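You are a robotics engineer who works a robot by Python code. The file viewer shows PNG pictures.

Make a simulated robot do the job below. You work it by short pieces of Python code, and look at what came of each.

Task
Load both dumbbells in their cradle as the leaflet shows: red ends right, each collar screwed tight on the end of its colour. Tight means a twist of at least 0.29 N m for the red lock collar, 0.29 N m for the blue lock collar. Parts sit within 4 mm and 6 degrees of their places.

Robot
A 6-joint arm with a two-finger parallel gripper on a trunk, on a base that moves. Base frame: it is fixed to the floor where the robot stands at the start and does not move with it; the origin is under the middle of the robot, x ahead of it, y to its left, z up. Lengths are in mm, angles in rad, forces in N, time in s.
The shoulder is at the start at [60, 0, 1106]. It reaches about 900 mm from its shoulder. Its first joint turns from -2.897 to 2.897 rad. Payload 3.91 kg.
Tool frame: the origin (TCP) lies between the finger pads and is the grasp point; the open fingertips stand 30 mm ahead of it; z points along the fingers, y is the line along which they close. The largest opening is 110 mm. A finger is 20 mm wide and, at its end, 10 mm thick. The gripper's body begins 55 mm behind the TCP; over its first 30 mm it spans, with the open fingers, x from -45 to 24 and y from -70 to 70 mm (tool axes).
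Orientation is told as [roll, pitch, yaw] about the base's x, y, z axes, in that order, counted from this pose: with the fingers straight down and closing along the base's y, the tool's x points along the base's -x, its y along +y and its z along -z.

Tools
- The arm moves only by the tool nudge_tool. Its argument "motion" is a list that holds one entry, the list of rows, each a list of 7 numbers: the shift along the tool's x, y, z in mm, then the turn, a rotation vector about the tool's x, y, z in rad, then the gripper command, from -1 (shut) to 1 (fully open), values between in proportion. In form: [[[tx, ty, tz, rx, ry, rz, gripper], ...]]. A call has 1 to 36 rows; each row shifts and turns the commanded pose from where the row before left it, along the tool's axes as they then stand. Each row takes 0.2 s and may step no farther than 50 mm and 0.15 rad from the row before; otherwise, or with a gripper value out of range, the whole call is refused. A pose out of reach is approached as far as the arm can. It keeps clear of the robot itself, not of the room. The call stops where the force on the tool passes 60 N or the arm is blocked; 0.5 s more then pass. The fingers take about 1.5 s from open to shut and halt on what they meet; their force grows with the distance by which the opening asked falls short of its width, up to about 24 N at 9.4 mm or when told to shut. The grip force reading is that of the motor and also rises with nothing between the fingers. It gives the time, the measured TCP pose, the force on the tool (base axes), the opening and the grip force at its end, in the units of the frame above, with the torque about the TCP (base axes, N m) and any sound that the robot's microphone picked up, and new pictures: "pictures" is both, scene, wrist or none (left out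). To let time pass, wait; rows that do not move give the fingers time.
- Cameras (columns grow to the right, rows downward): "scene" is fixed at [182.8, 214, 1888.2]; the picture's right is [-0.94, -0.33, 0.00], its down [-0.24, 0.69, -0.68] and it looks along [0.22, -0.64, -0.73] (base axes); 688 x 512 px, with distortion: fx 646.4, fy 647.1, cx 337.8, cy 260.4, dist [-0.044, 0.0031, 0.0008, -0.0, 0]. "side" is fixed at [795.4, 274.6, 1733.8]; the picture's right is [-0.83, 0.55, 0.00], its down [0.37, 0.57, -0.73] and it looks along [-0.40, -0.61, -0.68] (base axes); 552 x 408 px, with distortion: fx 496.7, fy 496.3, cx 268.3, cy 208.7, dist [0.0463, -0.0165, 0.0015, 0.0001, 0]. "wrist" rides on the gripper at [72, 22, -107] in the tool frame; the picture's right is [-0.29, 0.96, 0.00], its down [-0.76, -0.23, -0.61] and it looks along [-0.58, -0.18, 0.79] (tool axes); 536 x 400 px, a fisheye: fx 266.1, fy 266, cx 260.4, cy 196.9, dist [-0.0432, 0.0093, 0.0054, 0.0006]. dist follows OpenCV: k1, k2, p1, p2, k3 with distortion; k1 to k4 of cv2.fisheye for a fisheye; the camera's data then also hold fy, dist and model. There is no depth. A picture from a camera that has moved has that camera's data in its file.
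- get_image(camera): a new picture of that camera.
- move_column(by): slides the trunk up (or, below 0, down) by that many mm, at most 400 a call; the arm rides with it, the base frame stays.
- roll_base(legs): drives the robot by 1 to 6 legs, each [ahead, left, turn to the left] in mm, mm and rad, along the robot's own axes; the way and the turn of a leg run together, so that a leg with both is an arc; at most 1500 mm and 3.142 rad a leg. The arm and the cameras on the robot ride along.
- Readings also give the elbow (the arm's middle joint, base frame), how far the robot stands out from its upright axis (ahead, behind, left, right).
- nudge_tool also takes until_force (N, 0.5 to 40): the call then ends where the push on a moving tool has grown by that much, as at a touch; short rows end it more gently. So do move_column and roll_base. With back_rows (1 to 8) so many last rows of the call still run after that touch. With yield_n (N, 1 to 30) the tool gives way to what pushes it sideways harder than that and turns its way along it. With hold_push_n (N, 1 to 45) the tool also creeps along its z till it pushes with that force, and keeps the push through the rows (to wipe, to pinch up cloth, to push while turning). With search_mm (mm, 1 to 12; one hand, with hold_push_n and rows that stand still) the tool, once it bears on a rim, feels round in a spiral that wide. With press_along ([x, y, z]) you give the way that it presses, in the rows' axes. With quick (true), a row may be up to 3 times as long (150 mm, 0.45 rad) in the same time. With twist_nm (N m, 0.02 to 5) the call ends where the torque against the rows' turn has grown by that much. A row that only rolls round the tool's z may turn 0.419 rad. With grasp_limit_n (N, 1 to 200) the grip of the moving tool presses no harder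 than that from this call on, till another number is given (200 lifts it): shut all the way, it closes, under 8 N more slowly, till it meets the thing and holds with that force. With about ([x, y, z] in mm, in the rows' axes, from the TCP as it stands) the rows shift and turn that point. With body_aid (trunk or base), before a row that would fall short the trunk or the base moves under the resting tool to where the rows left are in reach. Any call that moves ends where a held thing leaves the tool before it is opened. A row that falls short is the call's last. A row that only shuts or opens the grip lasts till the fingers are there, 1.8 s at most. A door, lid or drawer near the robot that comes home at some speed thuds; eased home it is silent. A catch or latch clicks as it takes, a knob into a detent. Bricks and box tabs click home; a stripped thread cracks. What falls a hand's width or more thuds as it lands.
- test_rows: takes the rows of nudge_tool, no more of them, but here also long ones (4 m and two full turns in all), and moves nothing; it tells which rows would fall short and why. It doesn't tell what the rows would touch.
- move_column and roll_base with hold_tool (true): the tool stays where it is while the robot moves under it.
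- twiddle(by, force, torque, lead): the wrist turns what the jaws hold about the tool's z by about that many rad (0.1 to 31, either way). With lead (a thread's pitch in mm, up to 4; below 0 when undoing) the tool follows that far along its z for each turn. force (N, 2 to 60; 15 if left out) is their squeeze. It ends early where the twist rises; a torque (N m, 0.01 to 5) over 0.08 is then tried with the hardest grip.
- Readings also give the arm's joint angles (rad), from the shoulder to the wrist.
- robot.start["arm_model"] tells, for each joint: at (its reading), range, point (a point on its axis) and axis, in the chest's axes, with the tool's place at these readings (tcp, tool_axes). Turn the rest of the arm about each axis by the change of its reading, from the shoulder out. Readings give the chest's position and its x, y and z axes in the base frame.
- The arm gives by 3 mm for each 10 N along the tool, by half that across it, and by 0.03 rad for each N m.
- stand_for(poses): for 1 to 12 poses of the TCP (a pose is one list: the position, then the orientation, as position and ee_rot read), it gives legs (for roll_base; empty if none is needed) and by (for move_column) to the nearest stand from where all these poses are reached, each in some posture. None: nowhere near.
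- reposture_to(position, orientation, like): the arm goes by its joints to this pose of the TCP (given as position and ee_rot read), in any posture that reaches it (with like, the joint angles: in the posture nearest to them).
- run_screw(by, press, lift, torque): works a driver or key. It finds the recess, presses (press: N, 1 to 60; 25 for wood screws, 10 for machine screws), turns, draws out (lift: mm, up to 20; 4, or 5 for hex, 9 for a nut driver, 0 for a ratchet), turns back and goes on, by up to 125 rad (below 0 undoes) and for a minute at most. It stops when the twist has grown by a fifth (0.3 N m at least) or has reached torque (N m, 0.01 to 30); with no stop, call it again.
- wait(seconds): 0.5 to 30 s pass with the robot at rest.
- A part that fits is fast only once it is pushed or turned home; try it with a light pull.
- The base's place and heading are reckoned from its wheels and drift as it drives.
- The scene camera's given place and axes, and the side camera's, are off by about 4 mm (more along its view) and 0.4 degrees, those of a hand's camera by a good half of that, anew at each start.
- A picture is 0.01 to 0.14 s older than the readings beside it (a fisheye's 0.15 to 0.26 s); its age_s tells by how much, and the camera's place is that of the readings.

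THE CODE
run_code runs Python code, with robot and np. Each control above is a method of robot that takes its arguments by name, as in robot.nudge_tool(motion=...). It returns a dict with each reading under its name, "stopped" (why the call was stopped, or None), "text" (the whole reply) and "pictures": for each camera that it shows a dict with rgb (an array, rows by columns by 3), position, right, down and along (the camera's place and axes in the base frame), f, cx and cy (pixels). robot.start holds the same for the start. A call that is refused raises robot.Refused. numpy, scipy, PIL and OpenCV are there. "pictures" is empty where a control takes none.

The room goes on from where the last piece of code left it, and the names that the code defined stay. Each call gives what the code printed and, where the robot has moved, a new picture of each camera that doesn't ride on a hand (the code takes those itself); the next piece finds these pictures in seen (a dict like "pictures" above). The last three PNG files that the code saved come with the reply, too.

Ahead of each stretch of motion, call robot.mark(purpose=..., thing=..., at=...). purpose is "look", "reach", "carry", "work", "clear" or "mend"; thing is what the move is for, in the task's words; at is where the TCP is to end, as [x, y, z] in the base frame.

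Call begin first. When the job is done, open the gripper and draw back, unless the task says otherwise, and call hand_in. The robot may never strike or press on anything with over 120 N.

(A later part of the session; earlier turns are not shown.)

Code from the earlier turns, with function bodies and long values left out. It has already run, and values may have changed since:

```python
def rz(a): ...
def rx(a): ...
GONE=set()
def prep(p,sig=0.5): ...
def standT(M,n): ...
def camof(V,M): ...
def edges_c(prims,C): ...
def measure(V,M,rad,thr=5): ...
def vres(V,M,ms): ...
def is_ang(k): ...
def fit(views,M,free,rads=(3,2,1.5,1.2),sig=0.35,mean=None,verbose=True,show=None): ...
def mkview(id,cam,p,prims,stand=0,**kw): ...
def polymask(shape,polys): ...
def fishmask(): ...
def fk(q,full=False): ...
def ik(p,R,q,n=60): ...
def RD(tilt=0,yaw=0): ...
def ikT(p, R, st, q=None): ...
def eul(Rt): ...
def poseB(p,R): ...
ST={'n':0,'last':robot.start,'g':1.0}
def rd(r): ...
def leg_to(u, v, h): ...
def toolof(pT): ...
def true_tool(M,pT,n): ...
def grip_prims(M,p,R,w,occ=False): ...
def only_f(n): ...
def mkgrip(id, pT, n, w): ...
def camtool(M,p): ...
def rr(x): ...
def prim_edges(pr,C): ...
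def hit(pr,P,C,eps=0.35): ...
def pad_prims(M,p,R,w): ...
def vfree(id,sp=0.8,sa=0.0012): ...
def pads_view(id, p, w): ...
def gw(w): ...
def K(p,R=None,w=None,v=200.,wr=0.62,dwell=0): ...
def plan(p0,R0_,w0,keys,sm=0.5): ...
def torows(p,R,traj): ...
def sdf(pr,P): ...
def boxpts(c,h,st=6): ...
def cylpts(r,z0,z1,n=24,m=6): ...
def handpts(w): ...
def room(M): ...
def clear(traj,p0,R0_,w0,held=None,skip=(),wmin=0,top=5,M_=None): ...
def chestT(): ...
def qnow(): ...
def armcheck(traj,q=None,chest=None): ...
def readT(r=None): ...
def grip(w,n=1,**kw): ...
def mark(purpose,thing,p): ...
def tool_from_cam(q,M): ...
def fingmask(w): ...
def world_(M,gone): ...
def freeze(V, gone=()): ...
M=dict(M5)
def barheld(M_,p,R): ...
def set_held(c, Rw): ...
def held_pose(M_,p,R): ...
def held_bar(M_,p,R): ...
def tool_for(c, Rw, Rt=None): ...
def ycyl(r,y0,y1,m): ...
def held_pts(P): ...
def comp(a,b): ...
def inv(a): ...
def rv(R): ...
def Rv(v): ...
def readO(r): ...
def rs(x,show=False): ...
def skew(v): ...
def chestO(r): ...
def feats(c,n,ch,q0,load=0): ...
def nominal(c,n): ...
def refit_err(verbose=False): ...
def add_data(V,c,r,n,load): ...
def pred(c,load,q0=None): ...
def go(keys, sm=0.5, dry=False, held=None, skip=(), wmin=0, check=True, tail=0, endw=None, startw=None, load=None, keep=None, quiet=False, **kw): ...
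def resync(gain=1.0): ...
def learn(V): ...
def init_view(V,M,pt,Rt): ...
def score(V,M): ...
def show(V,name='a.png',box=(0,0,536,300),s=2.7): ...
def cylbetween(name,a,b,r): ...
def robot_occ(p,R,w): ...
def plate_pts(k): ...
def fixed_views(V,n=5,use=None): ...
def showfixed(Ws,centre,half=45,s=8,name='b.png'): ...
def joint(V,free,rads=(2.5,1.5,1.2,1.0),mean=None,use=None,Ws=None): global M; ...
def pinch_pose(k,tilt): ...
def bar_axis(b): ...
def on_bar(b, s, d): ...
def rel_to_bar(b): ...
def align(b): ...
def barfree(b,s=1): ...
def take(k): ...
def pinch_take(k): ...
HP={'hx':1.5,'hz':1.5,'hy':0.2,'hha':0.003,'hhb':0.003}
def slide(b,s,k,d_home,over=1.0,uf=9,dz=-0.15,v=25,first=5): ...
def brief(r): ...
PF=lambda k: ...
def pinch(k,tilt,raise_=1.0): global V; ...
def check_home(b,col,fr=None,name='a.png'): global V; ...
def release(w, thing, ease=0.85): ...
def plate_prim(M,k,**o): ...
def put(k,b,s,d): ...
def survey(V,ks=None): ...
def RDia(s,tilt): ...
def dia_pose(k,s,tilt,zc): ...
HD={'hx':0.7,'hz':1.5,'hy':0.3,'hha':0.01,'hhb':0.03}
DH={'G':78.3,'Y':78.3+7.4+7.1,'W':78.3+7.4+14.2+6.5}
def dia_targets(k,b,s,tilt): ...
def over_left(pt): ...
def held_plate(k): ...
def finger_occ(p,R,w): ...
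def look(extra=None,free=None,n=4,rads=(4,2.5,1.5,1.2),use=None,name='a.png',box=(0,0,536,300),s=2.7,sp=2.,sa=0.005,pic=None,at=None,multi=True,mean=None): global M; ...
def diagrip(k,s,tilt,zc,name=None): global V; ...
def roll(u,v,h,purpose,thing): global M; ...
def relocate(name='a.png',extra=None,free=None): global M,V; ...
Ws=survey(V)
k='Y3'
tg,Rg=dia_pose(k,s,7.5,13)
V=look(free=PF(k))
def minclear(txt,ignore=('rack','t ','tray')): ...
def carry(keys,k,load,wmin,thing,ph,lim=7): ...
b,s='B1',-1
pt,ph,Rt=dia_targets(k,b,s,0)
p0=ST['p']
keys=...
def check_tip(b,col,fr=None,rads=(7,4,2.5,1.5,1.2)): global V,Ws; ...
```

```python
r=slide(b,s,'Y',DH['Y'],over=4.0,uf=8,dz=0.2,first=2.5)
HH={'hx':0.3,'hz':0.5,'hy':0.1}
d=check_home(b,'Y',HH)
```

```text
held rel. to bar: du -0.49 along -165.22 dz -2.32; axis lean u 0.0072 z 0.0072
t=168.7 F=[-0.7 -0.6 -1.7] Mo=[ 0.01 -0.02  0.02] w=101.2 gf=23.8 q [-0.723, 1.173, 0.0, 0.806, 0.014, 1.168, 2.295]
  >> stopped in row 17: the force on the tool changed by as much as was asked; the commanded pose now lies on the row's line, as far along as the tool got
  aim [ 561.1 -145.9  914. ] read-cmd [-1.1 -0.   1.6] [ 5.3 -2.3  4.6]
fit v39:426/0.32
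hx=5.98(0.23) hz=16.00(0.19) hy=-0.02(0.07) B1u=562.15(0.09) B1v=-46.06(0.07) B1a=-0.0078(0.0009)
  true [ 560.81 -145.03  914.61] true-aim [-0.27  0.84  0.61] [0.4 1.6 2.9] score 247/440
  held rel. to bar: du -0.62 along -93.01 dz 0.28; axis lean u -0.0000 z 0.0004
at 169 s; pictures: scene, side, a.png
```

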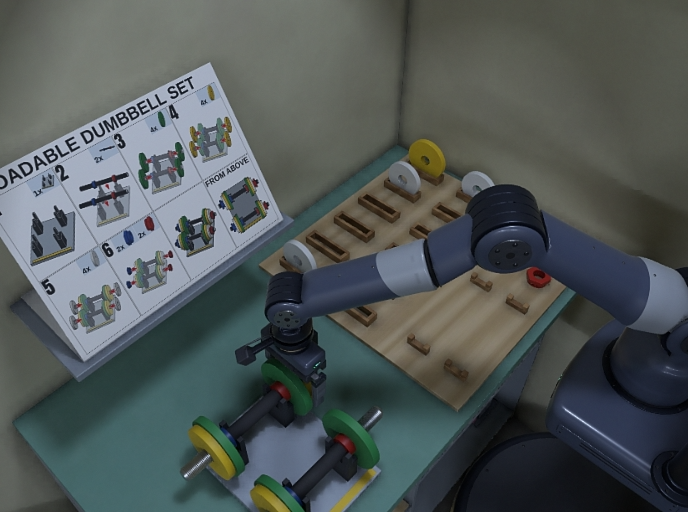

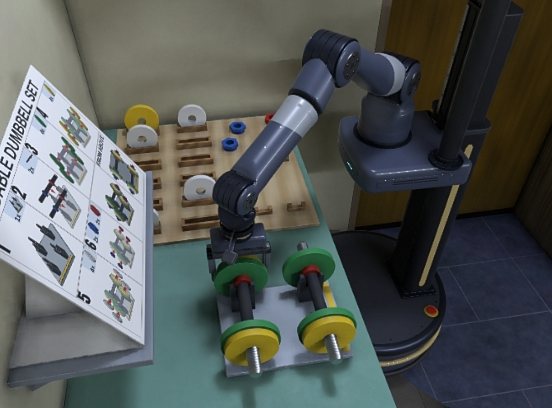

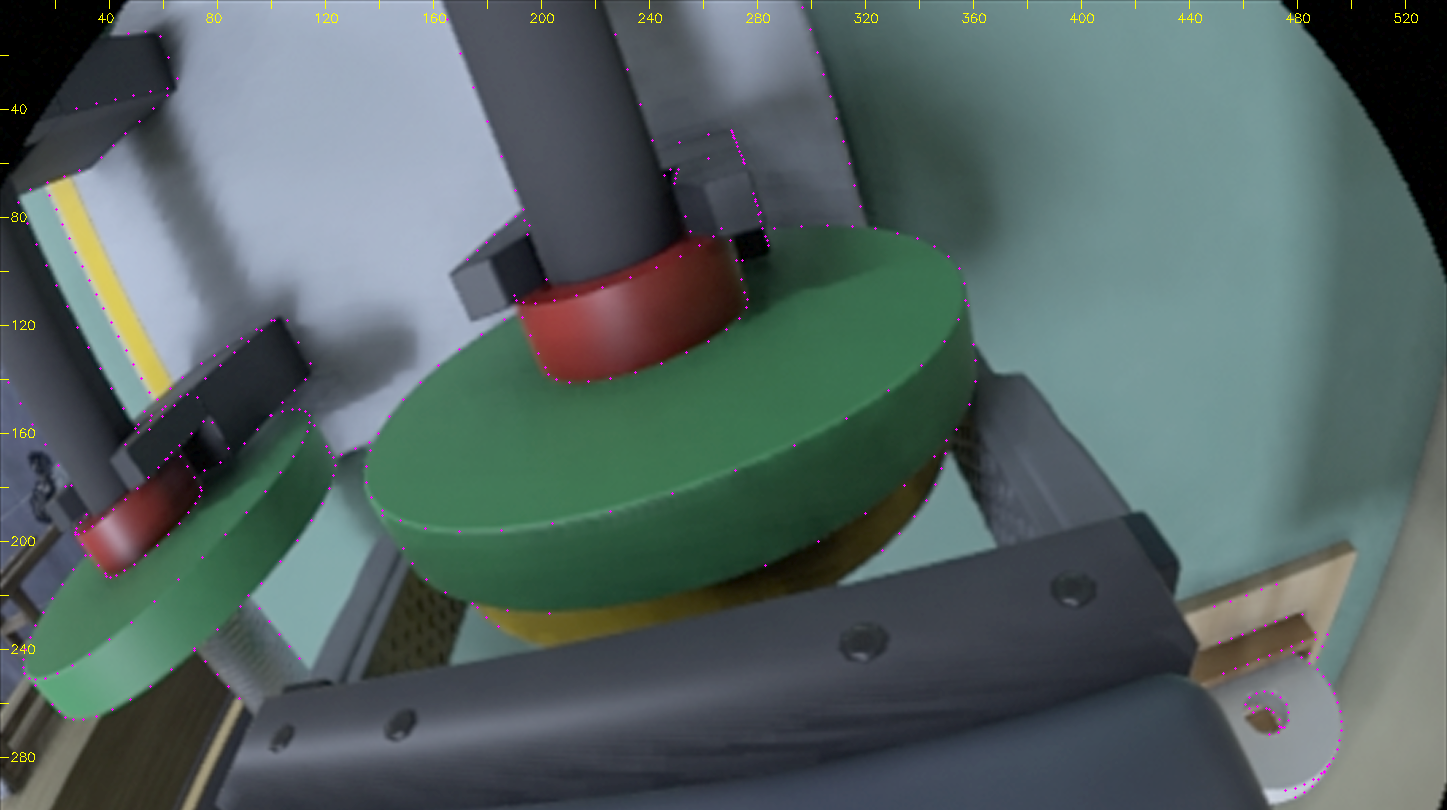

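```python
put('Y3',b,s,93.0); M['B1v']=-46.2; M['B1a']=-0.0105; M['B1b']=0.001; M['B1z']=898.85
release(110,'third yellow plate')
k='Y4'; s=-1; tg,Rg=dia_pose(k,s,17,16.5)
mark('reach','fourth yellow plate',tg)
p0=ST['p']
keys=[K(p0+[0,-24,6],v=70),K(p0+[10,-130,85],v=200),K((670,-640,1010),Rg,v=235),K(tg-Rg[:,2]*112+[0,8,0],v=200),K(tg-Rg[:,2]*55+[0,1,0],v=100)]
tr=go(keys,dry=True)
go(keys,check=False)
V=look(free=PF(k)); learn(V)
Ws=survey(V,['Y3','G1'])
```

```text
t=169.2 F=[-0.1 -0.2 -0.2] Mo=[-0.01  0.01 -0.04] w=110.0 gf=0.1 q [-0.721, 1.173, 0.0, 0.808, 0.012, 1.164, 2.295]
24 rows; fing/Y3 2.9@0 fing/G1 5.4@0 body/G1 14.5@0 body/wallR 14.7@23 fing/Y4 17.1@23 body/Y3 20.6@0 fing/G2 24.8@0
   ikerr 0.0 qmin [-0.72  0.75  0.46 -0.03  0.83  1.1 ] qmax [0.43 1.31 1.33 0.13 1.18 2.29] maxstep 0.15 arm:{'wallR': 16}
   every row is in reach
t=174.6 F=[0.4 0.4 0.5] Mo=[-0.02 -0.03 -0.01] w=110.0 gf=0.1 q [0.421, 1.314, 0.0, 0.461, 0.127, 1.115, 1.108]
  aim [ 761.7 -837.3  944.6] read-cmd [ 1.4  0.4 -2.1] [-0.3  0.9  2.4]
fit v40:345/0.32
Y4u=782.35(0.11) Y4v=-833.75(0.11) Y4z=876.96(0.23) Y4a=-0.0034(0.0018) Y4b=-0.0125(0.0024)
  true [ 762.73 -835.56  941.21] true-aim [ 1.02  1.76 -3.41] [-9.2  2.1  2.8] score 208/352
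fit v40:341/0.33 v40scene:1923/0.14 v40side:1700/0.16
B1u=562.12(0.06) B1v=-46.30(0.07) B1z=898.92(0.12) B1a=-0.0108(0.0005) B1b=0.0016(0.0008) B2u=410.91(0.05) B2v=-47.13(0.08) B2z=899.21(0.14) B2a=-0.0058(0.0006) B2b=0.0018(0.0007) cu=486.32(0.08) cv=-46.79(0.08) cyaw=0.0020(0.0010) Y3d=93.22(0.31) Y3a=-0.0018(0.0051) Y3b=0.0061(0.0071) G1d=78.25(0.15) G1a=-0.0035(0.0026) G1b=-0.0051(0.0028)
  true [ 762.73 -835.53  941.23] shift [-0.01  0.03  0.02]
at 175 s; pictures: scene, side, a.png
```

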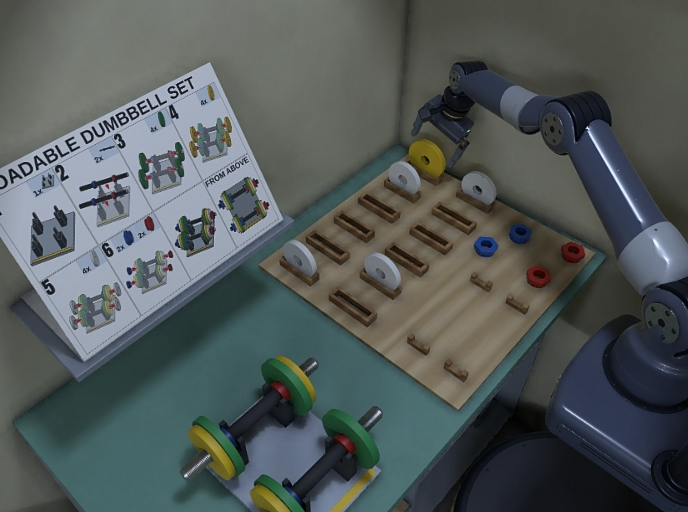

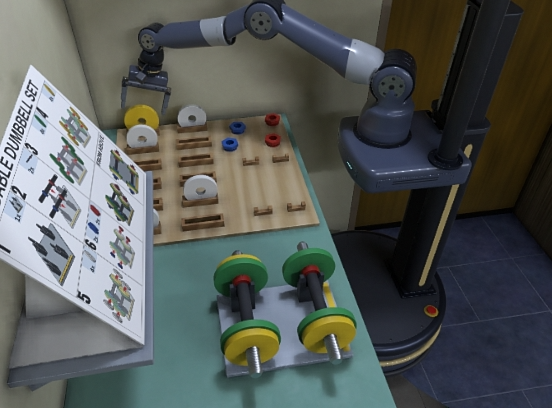

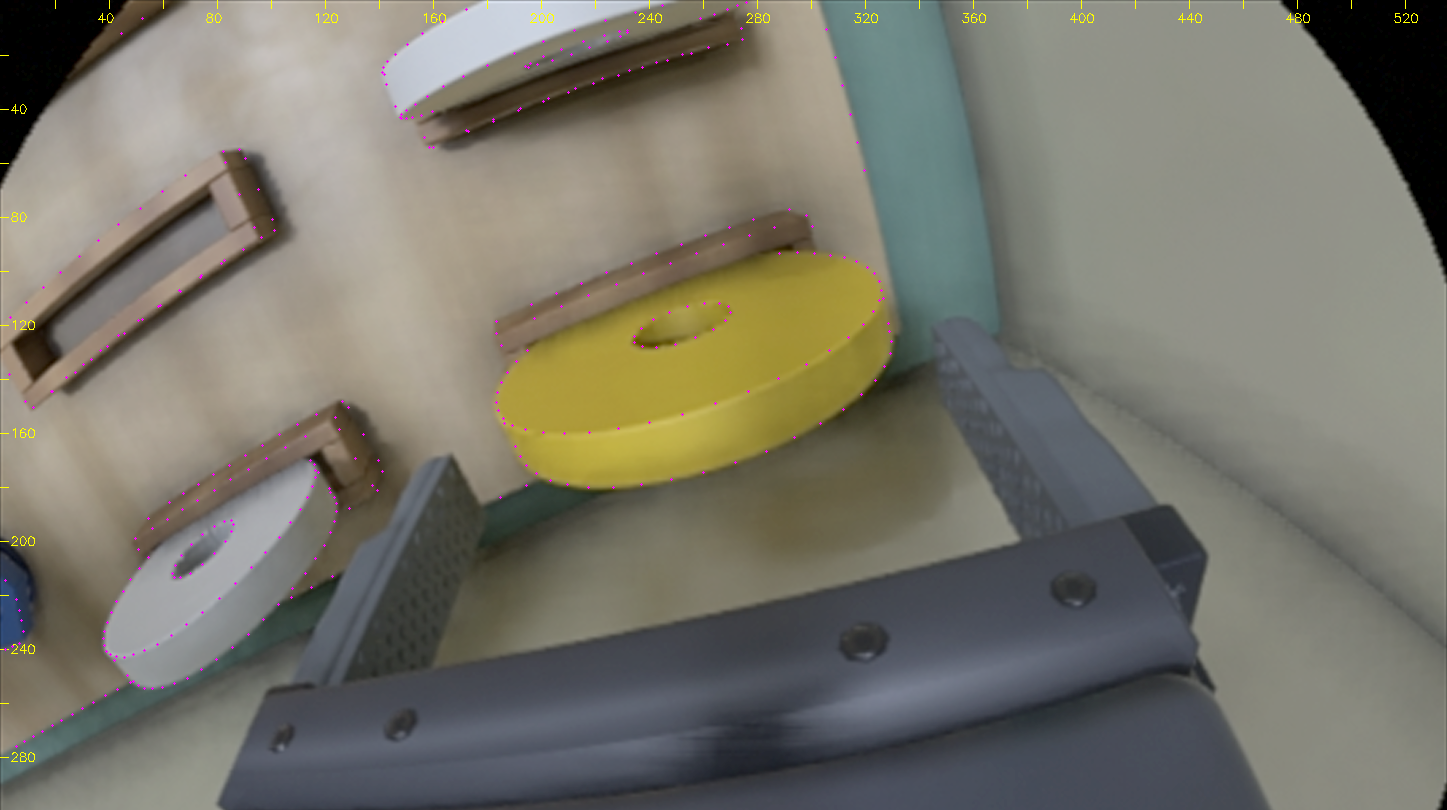

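```python
def diagrip(k,s,tilt,zc,name=None,keep=0.6):
    global V
    tg,Rg=dia_pose(k,s,tilt,zc); w=110 if k[0]=='Y' else 102
    r=go([K(tg-Rg[:,2]*38,Rg,w,v=60),K(tg,Rg,w,v=55)],sm=0.4,endw=0,keep=keep)
    assert not r['stopped'] and abs(r['grip_width']-2*M['R'+k[0]])<3.5
    V=look(free={**PF(k),k+'z':0.3,k+'u':0.7},multi=False,name=name); learn(V)
    set_held((M[k+'u'],M[k+'v'],M[k+'z']),rz(M[k+'a'])@rx(M[k+'b'])); GONE.add(k)
diagrip(k,s,17,16.5,name='a.png',keep=0.8)
```

```text
7 rows; fing/Y4 3.2@5 fing/rack 5.2@6 body/wallR 14.3@3 body/Y4 19.7@6 fing/tray 20.8@6 fing/table 28.8@6 fing/W2 38.0@6
t=177.8 F=[ 0.3 -0.3  0.7] Mo=[ 0.   -0.03 -0.01] w=104.0 gf=24.4 q [0.417, 1.445, 0.0, 0.339, 0.136, 1.1, 1.112]
  aim [ 777.5 -837.7  892.7] read-cmd [ 1.6  0.9 -2.6] [-1.9 -4.9  3.9]
fit v41:280/0.31
Y4u=782.40(0.08) Y4v=-833.39(0.08) Y4z=877.72(0.14) Y4a=-0.0019(0.0015) Y4b=-0.0053(0.0020)
  true [ 777.86 -838.    892.66] true-aim [ 0.34 -0.26 -0.08] [-3.4 -6.3  0.3] score 164/286
in hand [ 4.66 -0.12 15.6 ]
at 178 s; pictures: scene, side, a.png
```

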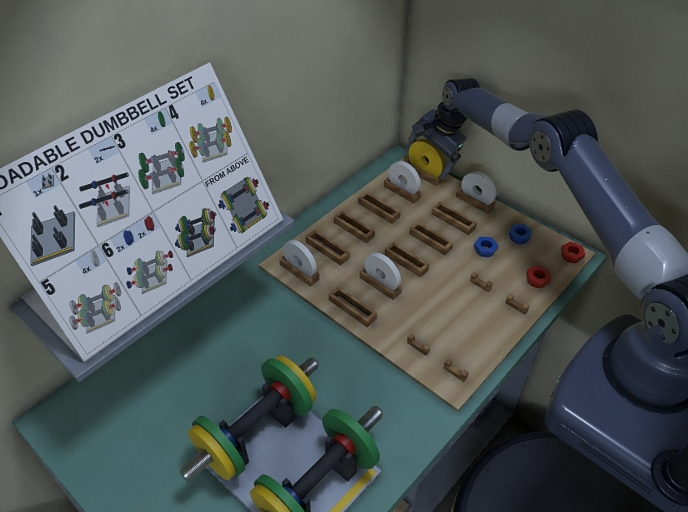

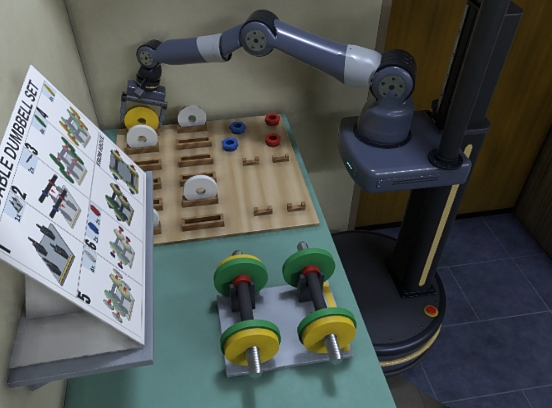

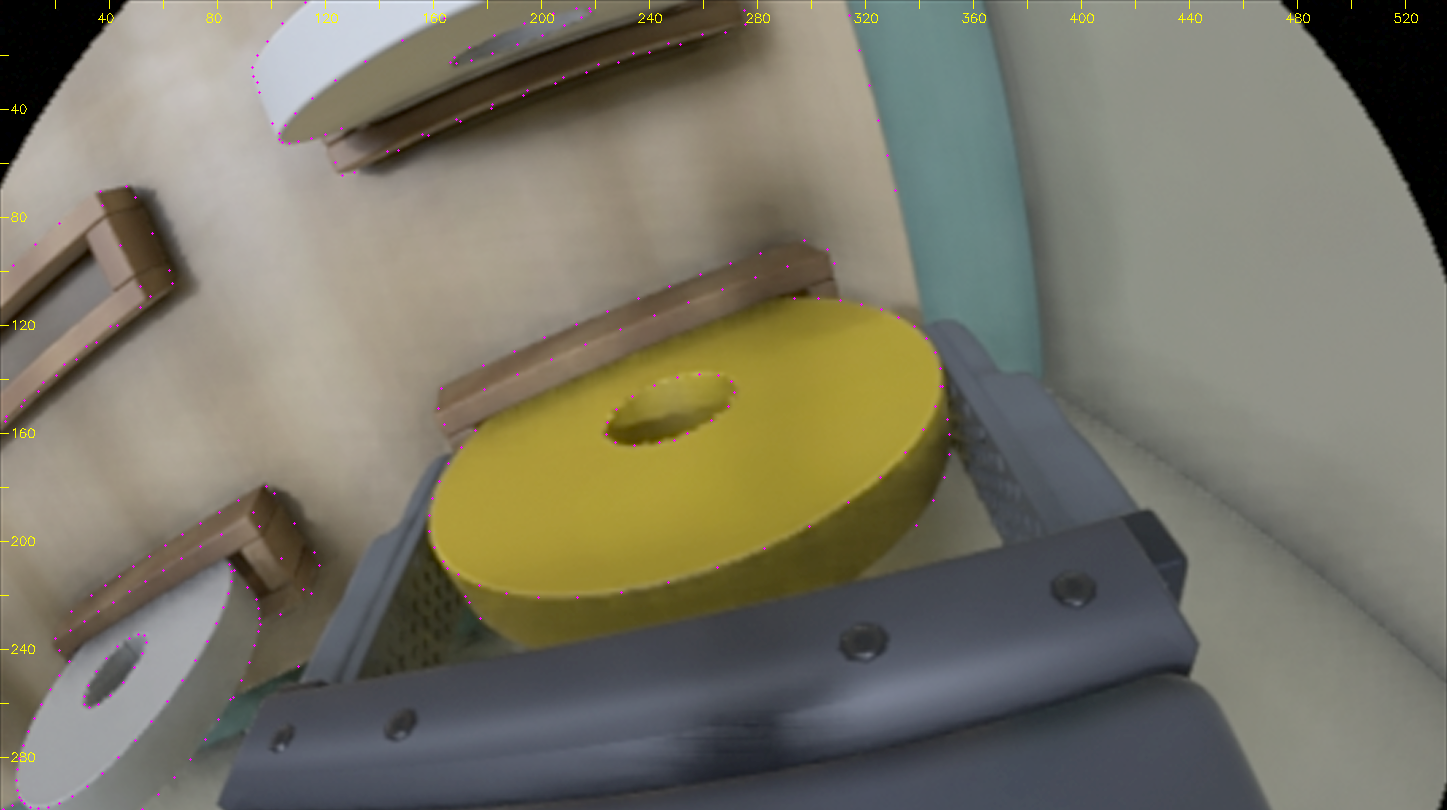

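```python
b,s='B2',-1
pt,ph,Rt=dia_targets(k,b,s,0)
mark('carry','fourth yellow plate',ph)
p0=ST['p']
r=go([K(p0+[0,0,16],v=50)],sm=0.3,check=False,load=7.3,keep=1,tail=2)
V=look(extra=held_plate('Y'),free=HD,rads=(8,5,2.5,1.5,1.2),multi=False)
r=rd(robot.wait(seconds=1.0)); brief(r)
V=look(extra=held_plate('Y'),free=HD,rads=(8,5,2.5,1.5,1.2),multi=False)
```

```text
t=179.0 F=[ 0.2 -0.4 -7.6] Mo=[-0.04  0.05 -0.02] w=104.0 gf=23.4 q [0.415, 1.419, 0.0, 0.344, 0.134, 1.121, 1.117]
  aim [ 777.9 -838.   908.7] read-cmd [ 0.6  1.1 -4.1] [-1.9 -3.   3.9]
fit v42:340/0.32
hx=5.33(0.06) hz=14.14(0.10) hy=0.21(0.04) hha=0.0001(0.0011) hhb=-0.0017(0.0011)
  true [ 777.88 -836.76  908.17] true-aim [ 0.01  1.24 -0.48] [-1.2  0.7 -0.1] score 210/347
t=180.0 F=[ 0.  -0.3 -7.7] Mo=[-0.05  0.01  0.  ] w=104.0 gf=24.0 q [0.415, 1.419, 0.0, 0.344, 0.134, 1.121, 1.117]
fit v43:345/0.31
hx=5.34(0.06) hz=14.12(0.10) hy=0.22(0.04) hha=0.0001(0.0011) hhb=-0.0018(0.0011)
  true [ 778.   -836.73  908.21] true-aim [0.12 0.03 0.03] [ 0.  -0.3 -0.1] score 213/349
at 180 s; pictures: scene, side, a.png
```

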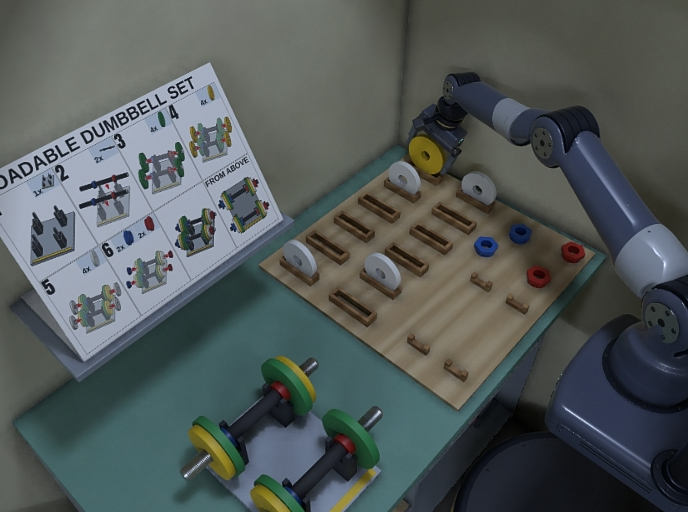

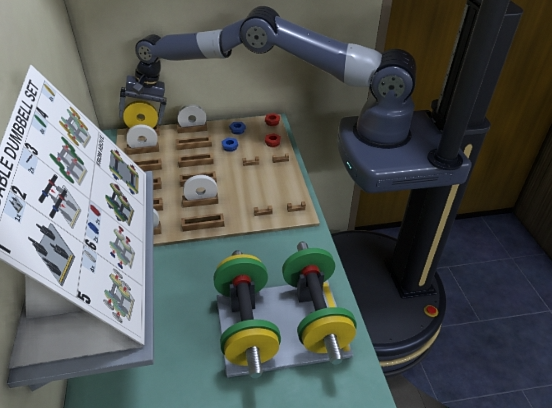

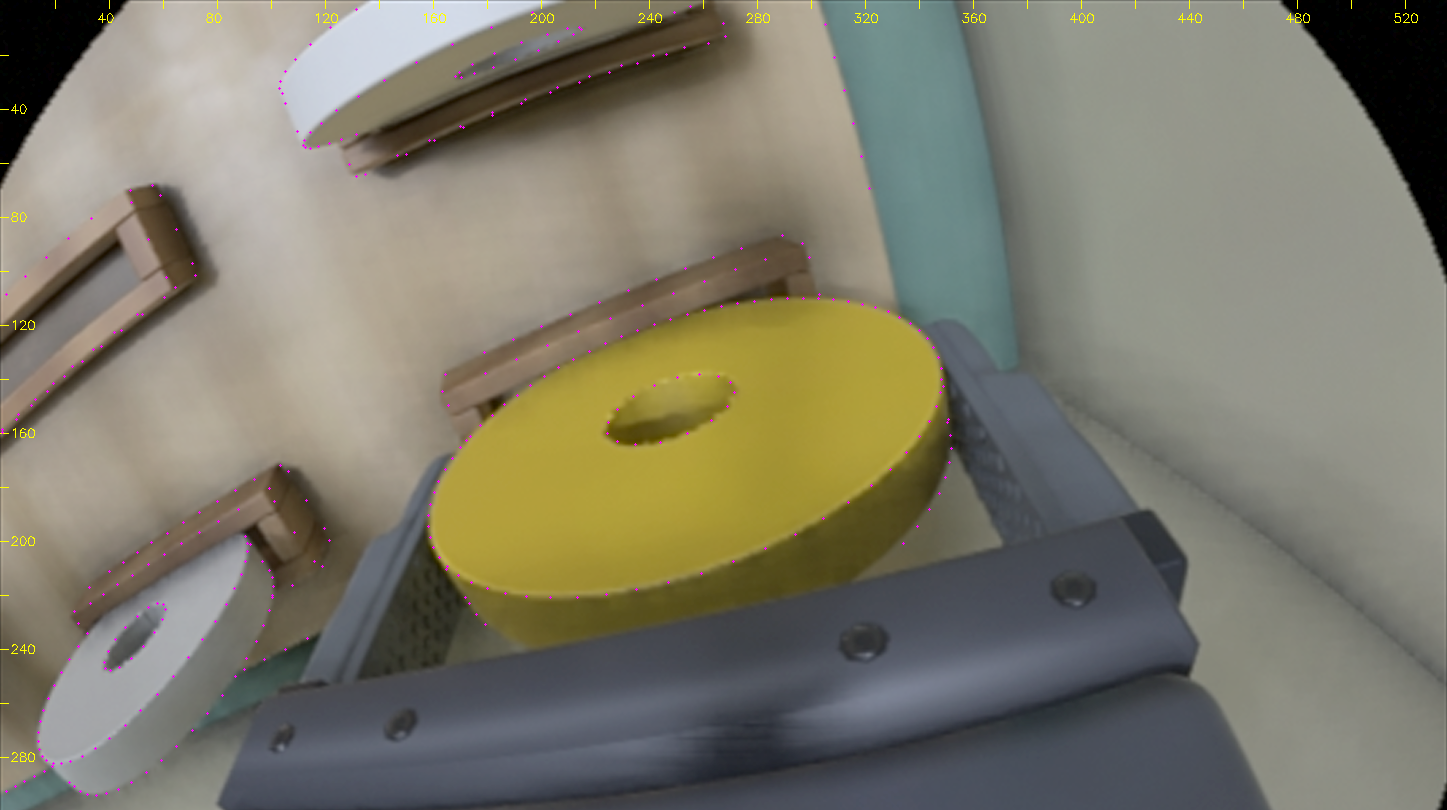

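```python
def carry(keys,k,load,wmin,thing,ph,lim=7,sm=0.5):
    tr=plan(ST['p'],ST['R'],ST['w'],keys,sm); hp=held_pts(plate_pts(k[0]))
    txt=clear(tr[2:],*tr[1][:2],ST['w'],hp,(),wmin,top=12); print(len(tr),txt); print(armcheck(tr))
    toks=txt.split(); bad=[(toks[i],toks[i+1]) for i in range(0,len(toks),2) if float(toks[i+1].split('@')[0])<lim]
    assert not bad,bad
    mark('carry',thing,ph); r=go(keys,sm=sm,check=False,load=load); assert not r['stopped']; return r
pt,ph,Rt=dia_targets(k,b,s,0)
p0=ST['p']
keys=[K(p0+[-2,0,25],v=60),K(p0+[-50,20,105],v=130),K((590,-690,1003),v=165),K(pt+[25,-170,45],Rt,v=170),K(pt+[0,-28,0],v=140),K(pt,v=50)]
carry(keys,k,7.3,103,'fourth yellow plate',ph,sm=0.7)
d=check_tip(b,'Y',HD)
```

```text
34 held/B2t 8.8@31 held/B2e 11.2@31 body/wallR 16.2@0 held/table 30.9@29 fing/rack 35.6@0 fing/B2e 41.1@31 fing/B2t 42.9@31 fing/W2 48.7@0 fing/wallR 50.1@0 fing/tray 53.1@0 body/G2 53.6@30 body/B2e 56.8@31
ikerr 0.0 qmin [-0.83  0.54  0.36 -0.02  0.66  1.11] qmax [0.42 1.41 1.83 0.13 1.12 2.39] maxstep 0.15 arm:{'wallR': 17}
t=187.1 F=[ 0.6 -0.9 -8.4] Mo=[-0.06  0.03 -0.04] w=104.0 gf=24.1 q [-0.819, 0.82, 0.0, 1.541, 0.026, 0.777, 2.382]
  aim [ 409.7 -218.2  913. ] read-cmd [ 0.1  1.4 -0.4] [ 4.6 -0.9 -0.5]
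fit v44:460/0.25
hx=5.39(0.06) hz=14.13(0.10) hy=0.20(0.04) hha=0.0007(0.0012) hhb=-0.0025(0.0012) B2u=410.33(0.25) B2v=-47.11(0.10) B2z=898.86(0.22) B2a=-0.0058(0.0013) B2b=0.0027(0.0008)
  true [ 408.57 -217.91  914.57] true-aim [-1.13  0.33  1.55] [ 9.2 -4.9 -4.1] score 304/472
  held rel. to bar: du -0.48 along -165.21 dz 2.11; axis lean u 0.0033 z 0.0077
fit v44:459/0.26 v44scene:1662/0.15 v44side:1666/0.16
hx=5.33(0.06) hz=14.37(0.10) hy=0.13(0.04) hha=0.0015(0.0012) hhb=0.0001(0.0011) B2u=410.88(0.05) B2v=-47.16(0.06) B2z=899.06(0.10) B2a=-0.0059(0.0005) B2b=0.0028(0.0005)
  true [ 408.82 -217.93  914.45] shift [ 0.25 -0.01 -0.11]
  held rel. to bar: du -0.83 along -165.22 dz 1.57; axis lean u 0.0035 z 0.0103
at 187 s; pictures: scene, side, a.png, b.png
```

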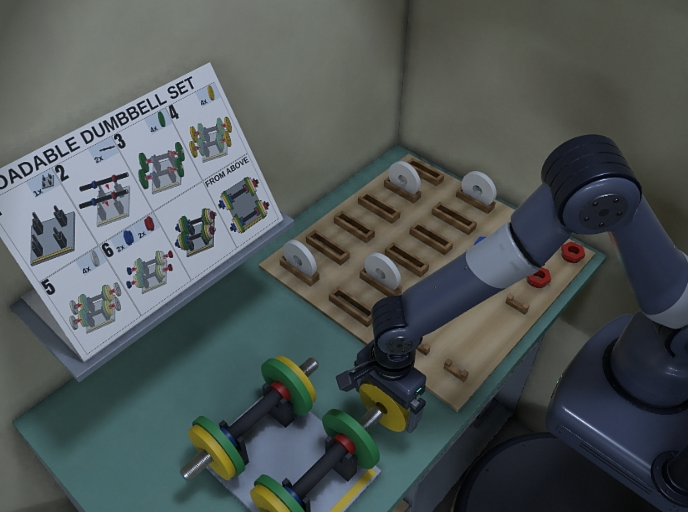

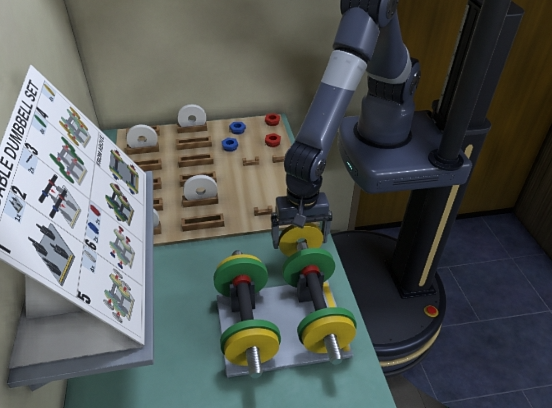

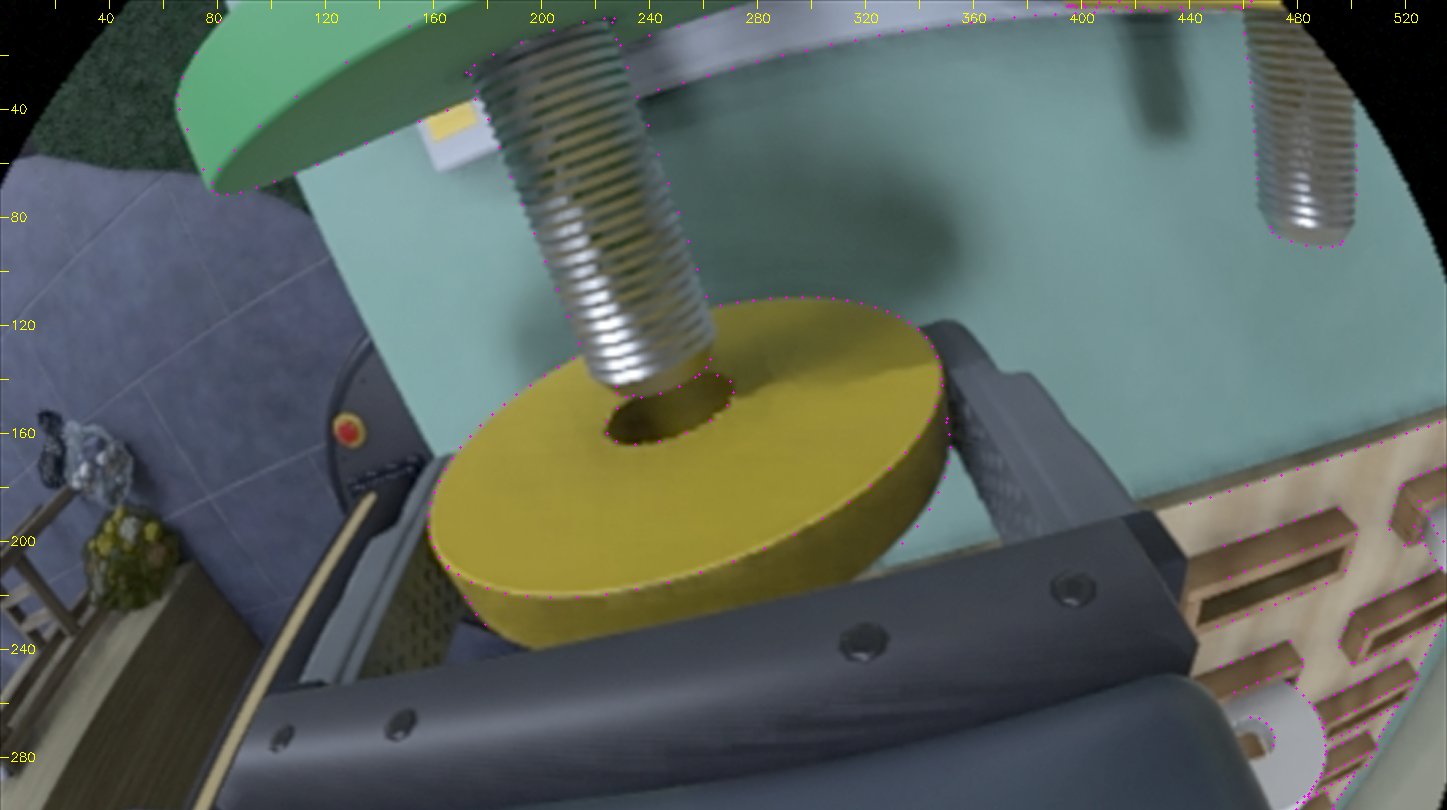

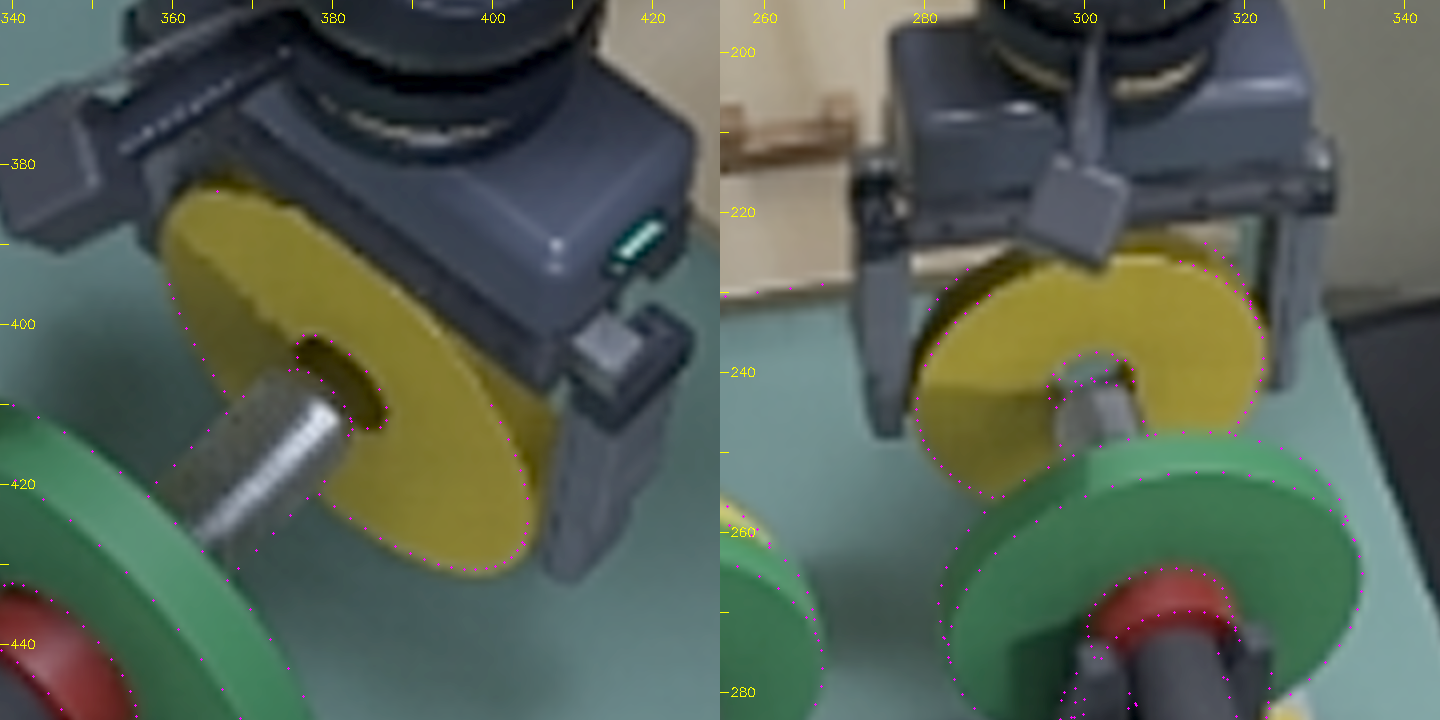

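```python
r=slide(b,s,'Y',DH['Y'],over=4.0,uf=8,dz=0.1,first=3)
d=check_home(b,'Y',HH)
```

```text
held rel. to bar: du -0.83 along -165.22 dz 1.57; axis lean u 0.0035 z 0.0103
t=189.8 F=[ 0.  -0.1 -7.6] Mo=[-0.05 -0.01  0.01] w=104.0 gf=23.8 q [-0.874, 0.88, 0.0, 1.415, 0.012, 0.853, 2.442]
  >> stopped in row 11: the force on the tool changed by as much as was asked; the commanded pose now lies on the row's line, as far along as the tool got
  aim [ 409.9 -177.1  913.2] read-cmd [-0.5 -0.   1.1] [2. 1. 1.]
fit v45:534/0.30
hx=5.56(0.08) hz=14.14(0.11) hy=0.15(0.05) B2u=410.98(0.11) B2v=-47.17(0.05) B2a=-0.0087(0.0009)
  true [ 409.93 -177.66  914.54] true-aim [ 0.01 -0.55  1.39] [-4.3  1.7  0.8] score 309/545
  held rel. to bar: du 0.26 along -124.93 dz 1.70; axis lean u -0.0036 z -0.0042
at 190 s; pictures: scene, side, a.png
```

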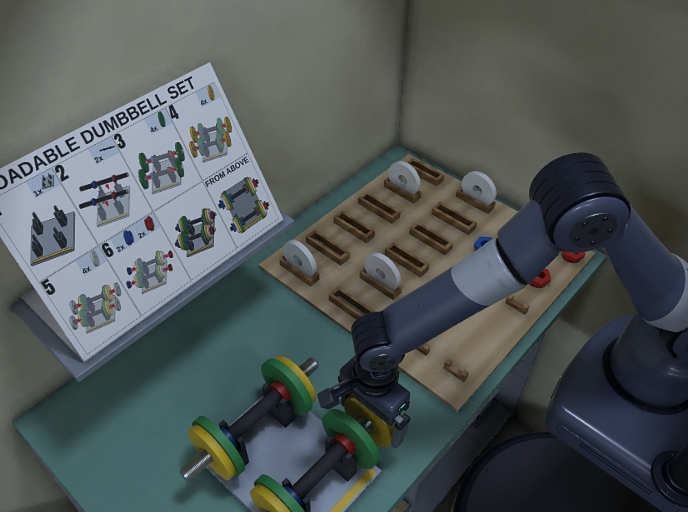

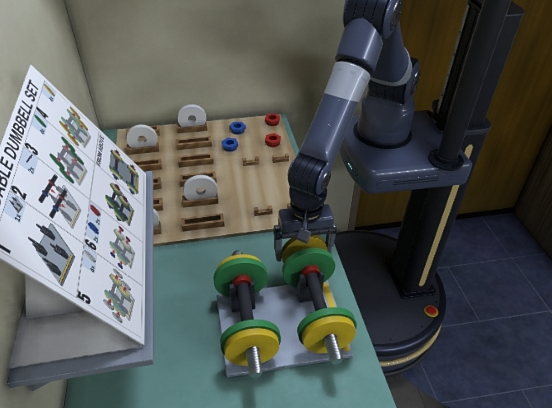

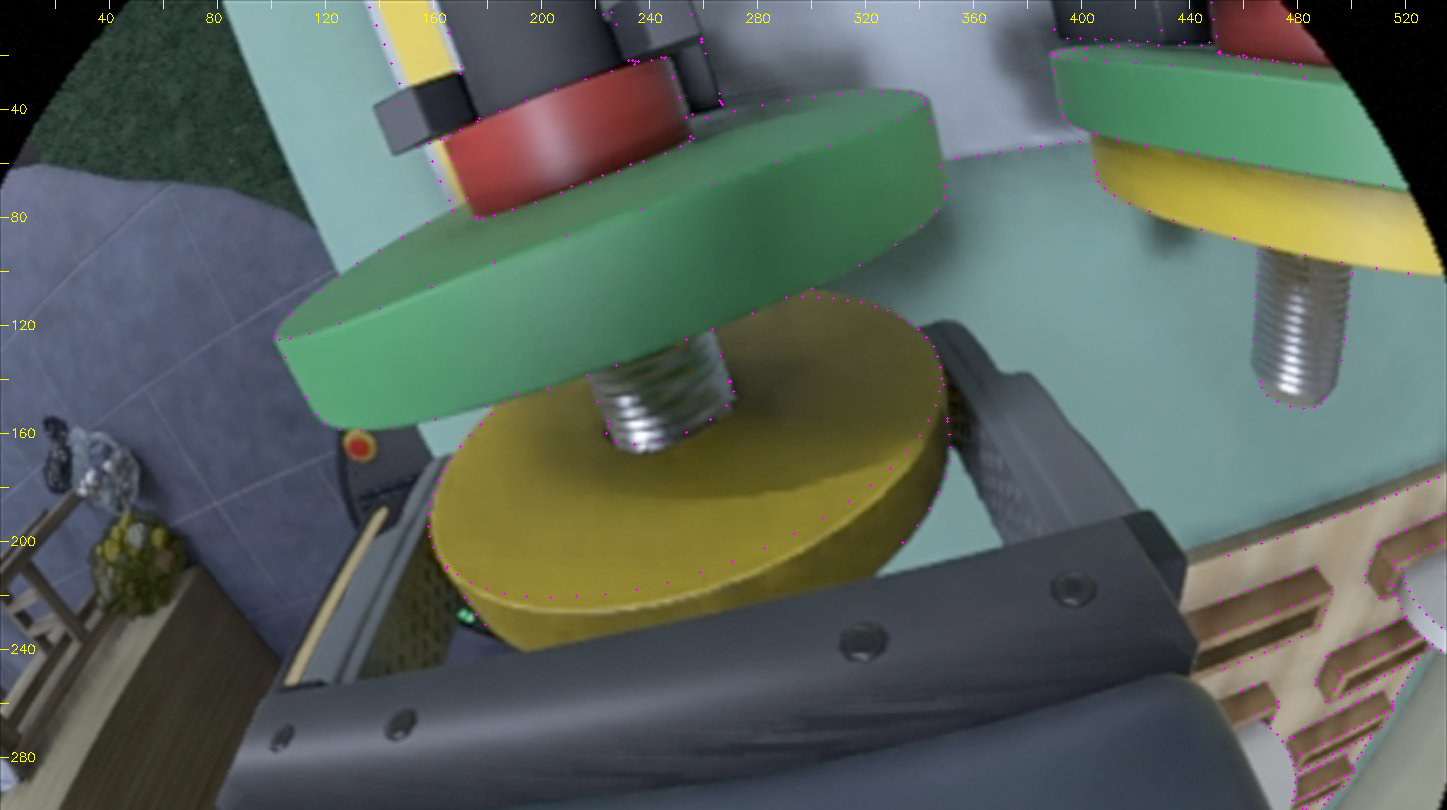

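```python
V=look(extra=held_plate('Y'),free={**HD,'hhb':0.06,**barfree(b)},rads=(7,5,3,1.5,1.2),multi=False,name=None); rel_to_bar(b)
Ws=joint(V,{**HD,**barfree(b)}); d=rel_to_bar(b); show(V); showfixed(Ws,held_pose(M,ST['p'],ST['R'])[0])
```

```text
fit v46:541/0.26
hx=5.16(0.07) hz=13.87(0.11) hy=0.26(0.05) hha=0.0127(0.0015) hhb=0.0490(0.0019) B2u=410.93(0.11) B2v=-47.13(0.05) B2z=899.28(0.16) B2a=-0.0085(0.0009) B2b=0.0037(0.0008)
  true [ 409.9  -177.65  914.71] true-aim [-0.03  0.01  0.17] [-0.1  0.6  0.1] score 329/552
  held rel. to bar: du 0.36 along -125.36 dz 2.04; axis lean u 0.0002 z 0.0447
fit v46:539/0.28 v46scene:1594/0.15 v46side:1624/0.17
hx=5.11(0.07) hz=14.00(0.11) hy=0.18(0.05) hha=0.0140(0.0015) hhb=0.0513(0.0019) B2u=410.89(0.05) B2v=-47.08(0.04) B2z=899.26(0.10) B2a=-0.0065(0.0005) B2b=0.0033(0.0006)
  true [ 409.92 -177.65  914.63] shift [ 0.02  0.   -0.09]
  held rel. to bar: du 0.09 along -125.45 dz 1.78; axis lean u 0.0017 z 0.0474
at 190 s; pictures: a.png, b.png
```

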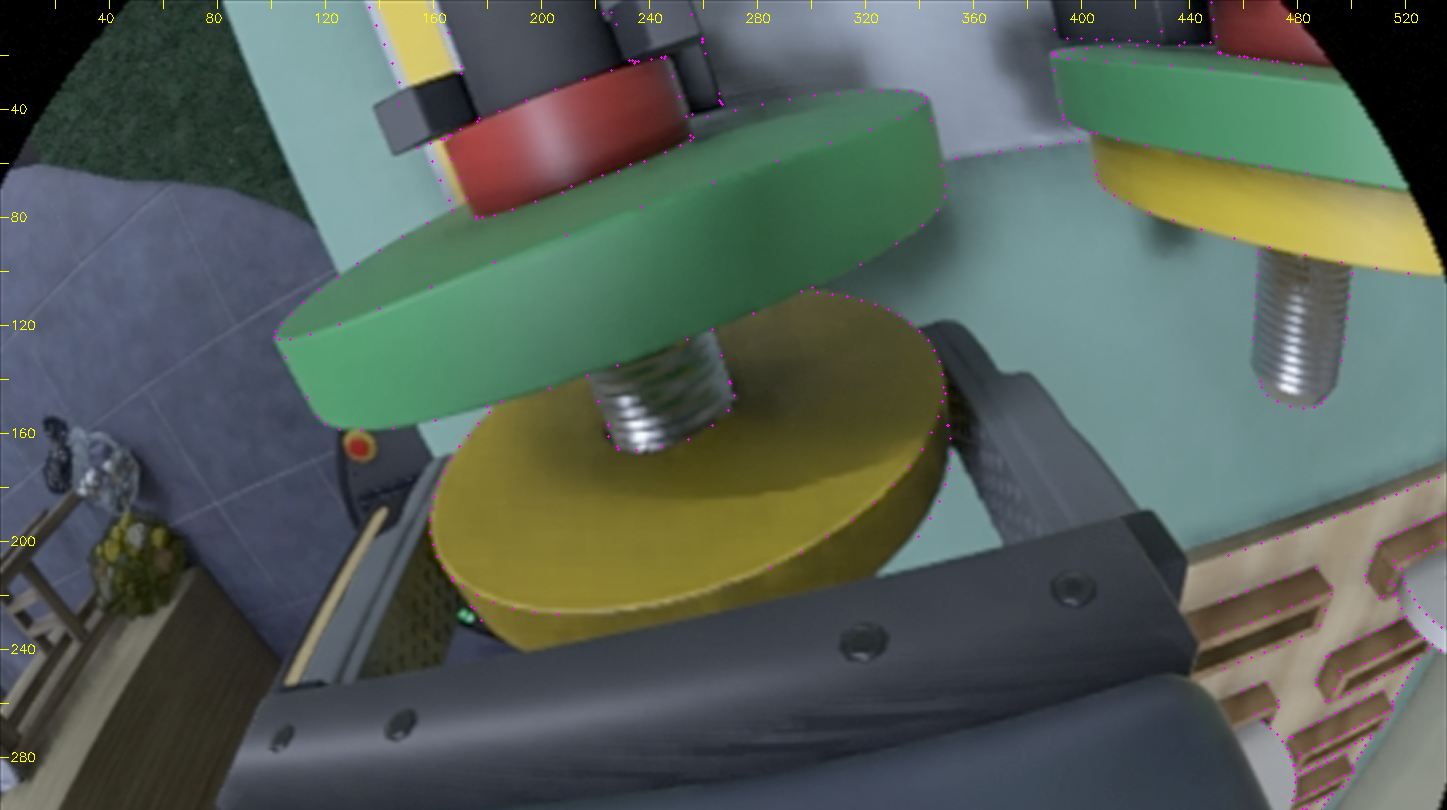

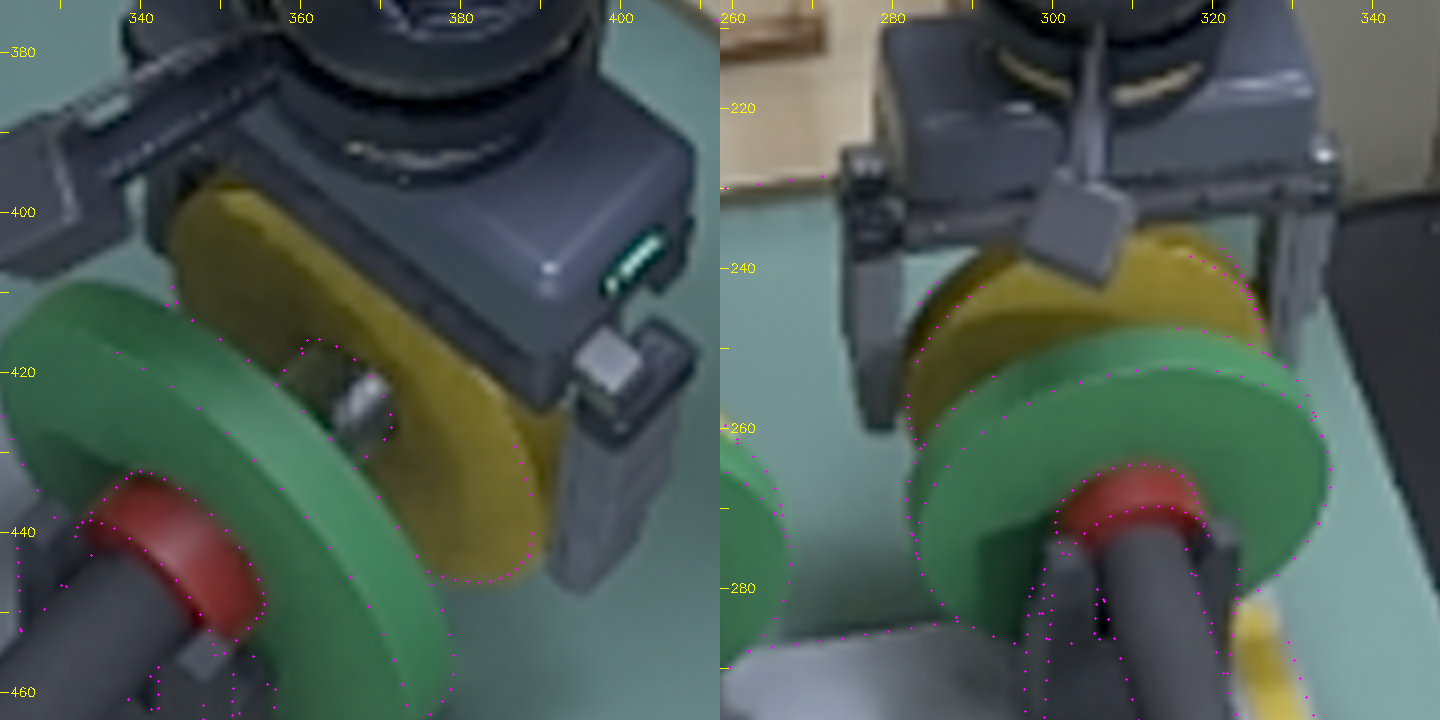

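```python
Ws=joint(V,{**HD,**barfree(b),'dR':0.6,'drh':0.2},Ws=Ws); d=rel_to_bar(b)
```

```text
fit v46:538/0.28 v46scene:1594/0.15 v46side:1618/0.16
hx=4.46(0.13) hz=15.21(0.25) hy=-0.03(0.06) hha=0.0140(0.0015) hhb=0.0485(0.0018) B2u=410.89(0.05) B2v=-47.09(0.04) B2z=899.26(0.10) B2a=-0.0064(0.0005) B2b=0.0031(0.0006) dR=0.09(0.11) drh=-0.19(0.09)
  true [ 409.92 -177.65  914.63] shift [ 0.   -0.    0.01]
  held rel. to bar: du -0.12 along -126.10 dz 0.54; axis lean u 0.0010 z 0.0449
at 190 s; pictures: none, as the robot has not moved
```

```python
r=slide(b,s,'Y',DH['Y'],over=4.0,uf=9,dz=0.1,first=4)
d=check_home(b,'Y',{**HH,'hhb':0.03})
```

```text
held rel. to bar: du -0.12 along -126.10 dz 0.54; axis lean u 0.0010 z 0.0449
t=192.3 F=[-1.  -1.1 -7. ] Mo=[-0.05  0.01  0.01] w=104.0 gf=23.6 q [-0.925, 0.946, 0.0, 1.276, -0.021, 0.965, 2.513]
  >> stopped in row 9: the force on the tool changed by as much as was asked; the commanded pose now lies on the row's line, as far along as the tool got
  aim [ 410.3 -144.   914.5] read-cmd [-0.1 -0.   0.2] [0. 1. 3.]
fit v47:480/0.26
hx=4.61(0.29) hz=15.79(0.38) hy=-0.08(0.09) hhb=0.0231(0.0123) B2u=411.61(0.08) B2v=-47.18(0.06) B2a=-0.0055(0.0009)
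  true [ 410.76 -144.24  914.06] true-aim [ 0.5  -0.2  -0.41] [-4.4  2.2 -1. ] score 290/498
  held rel. to bar: du -0.39 along -93.24 dz -0.91; axis lean u -0.0056 z -0.0287
at 192 s; pictures: scene, side, a.png
```

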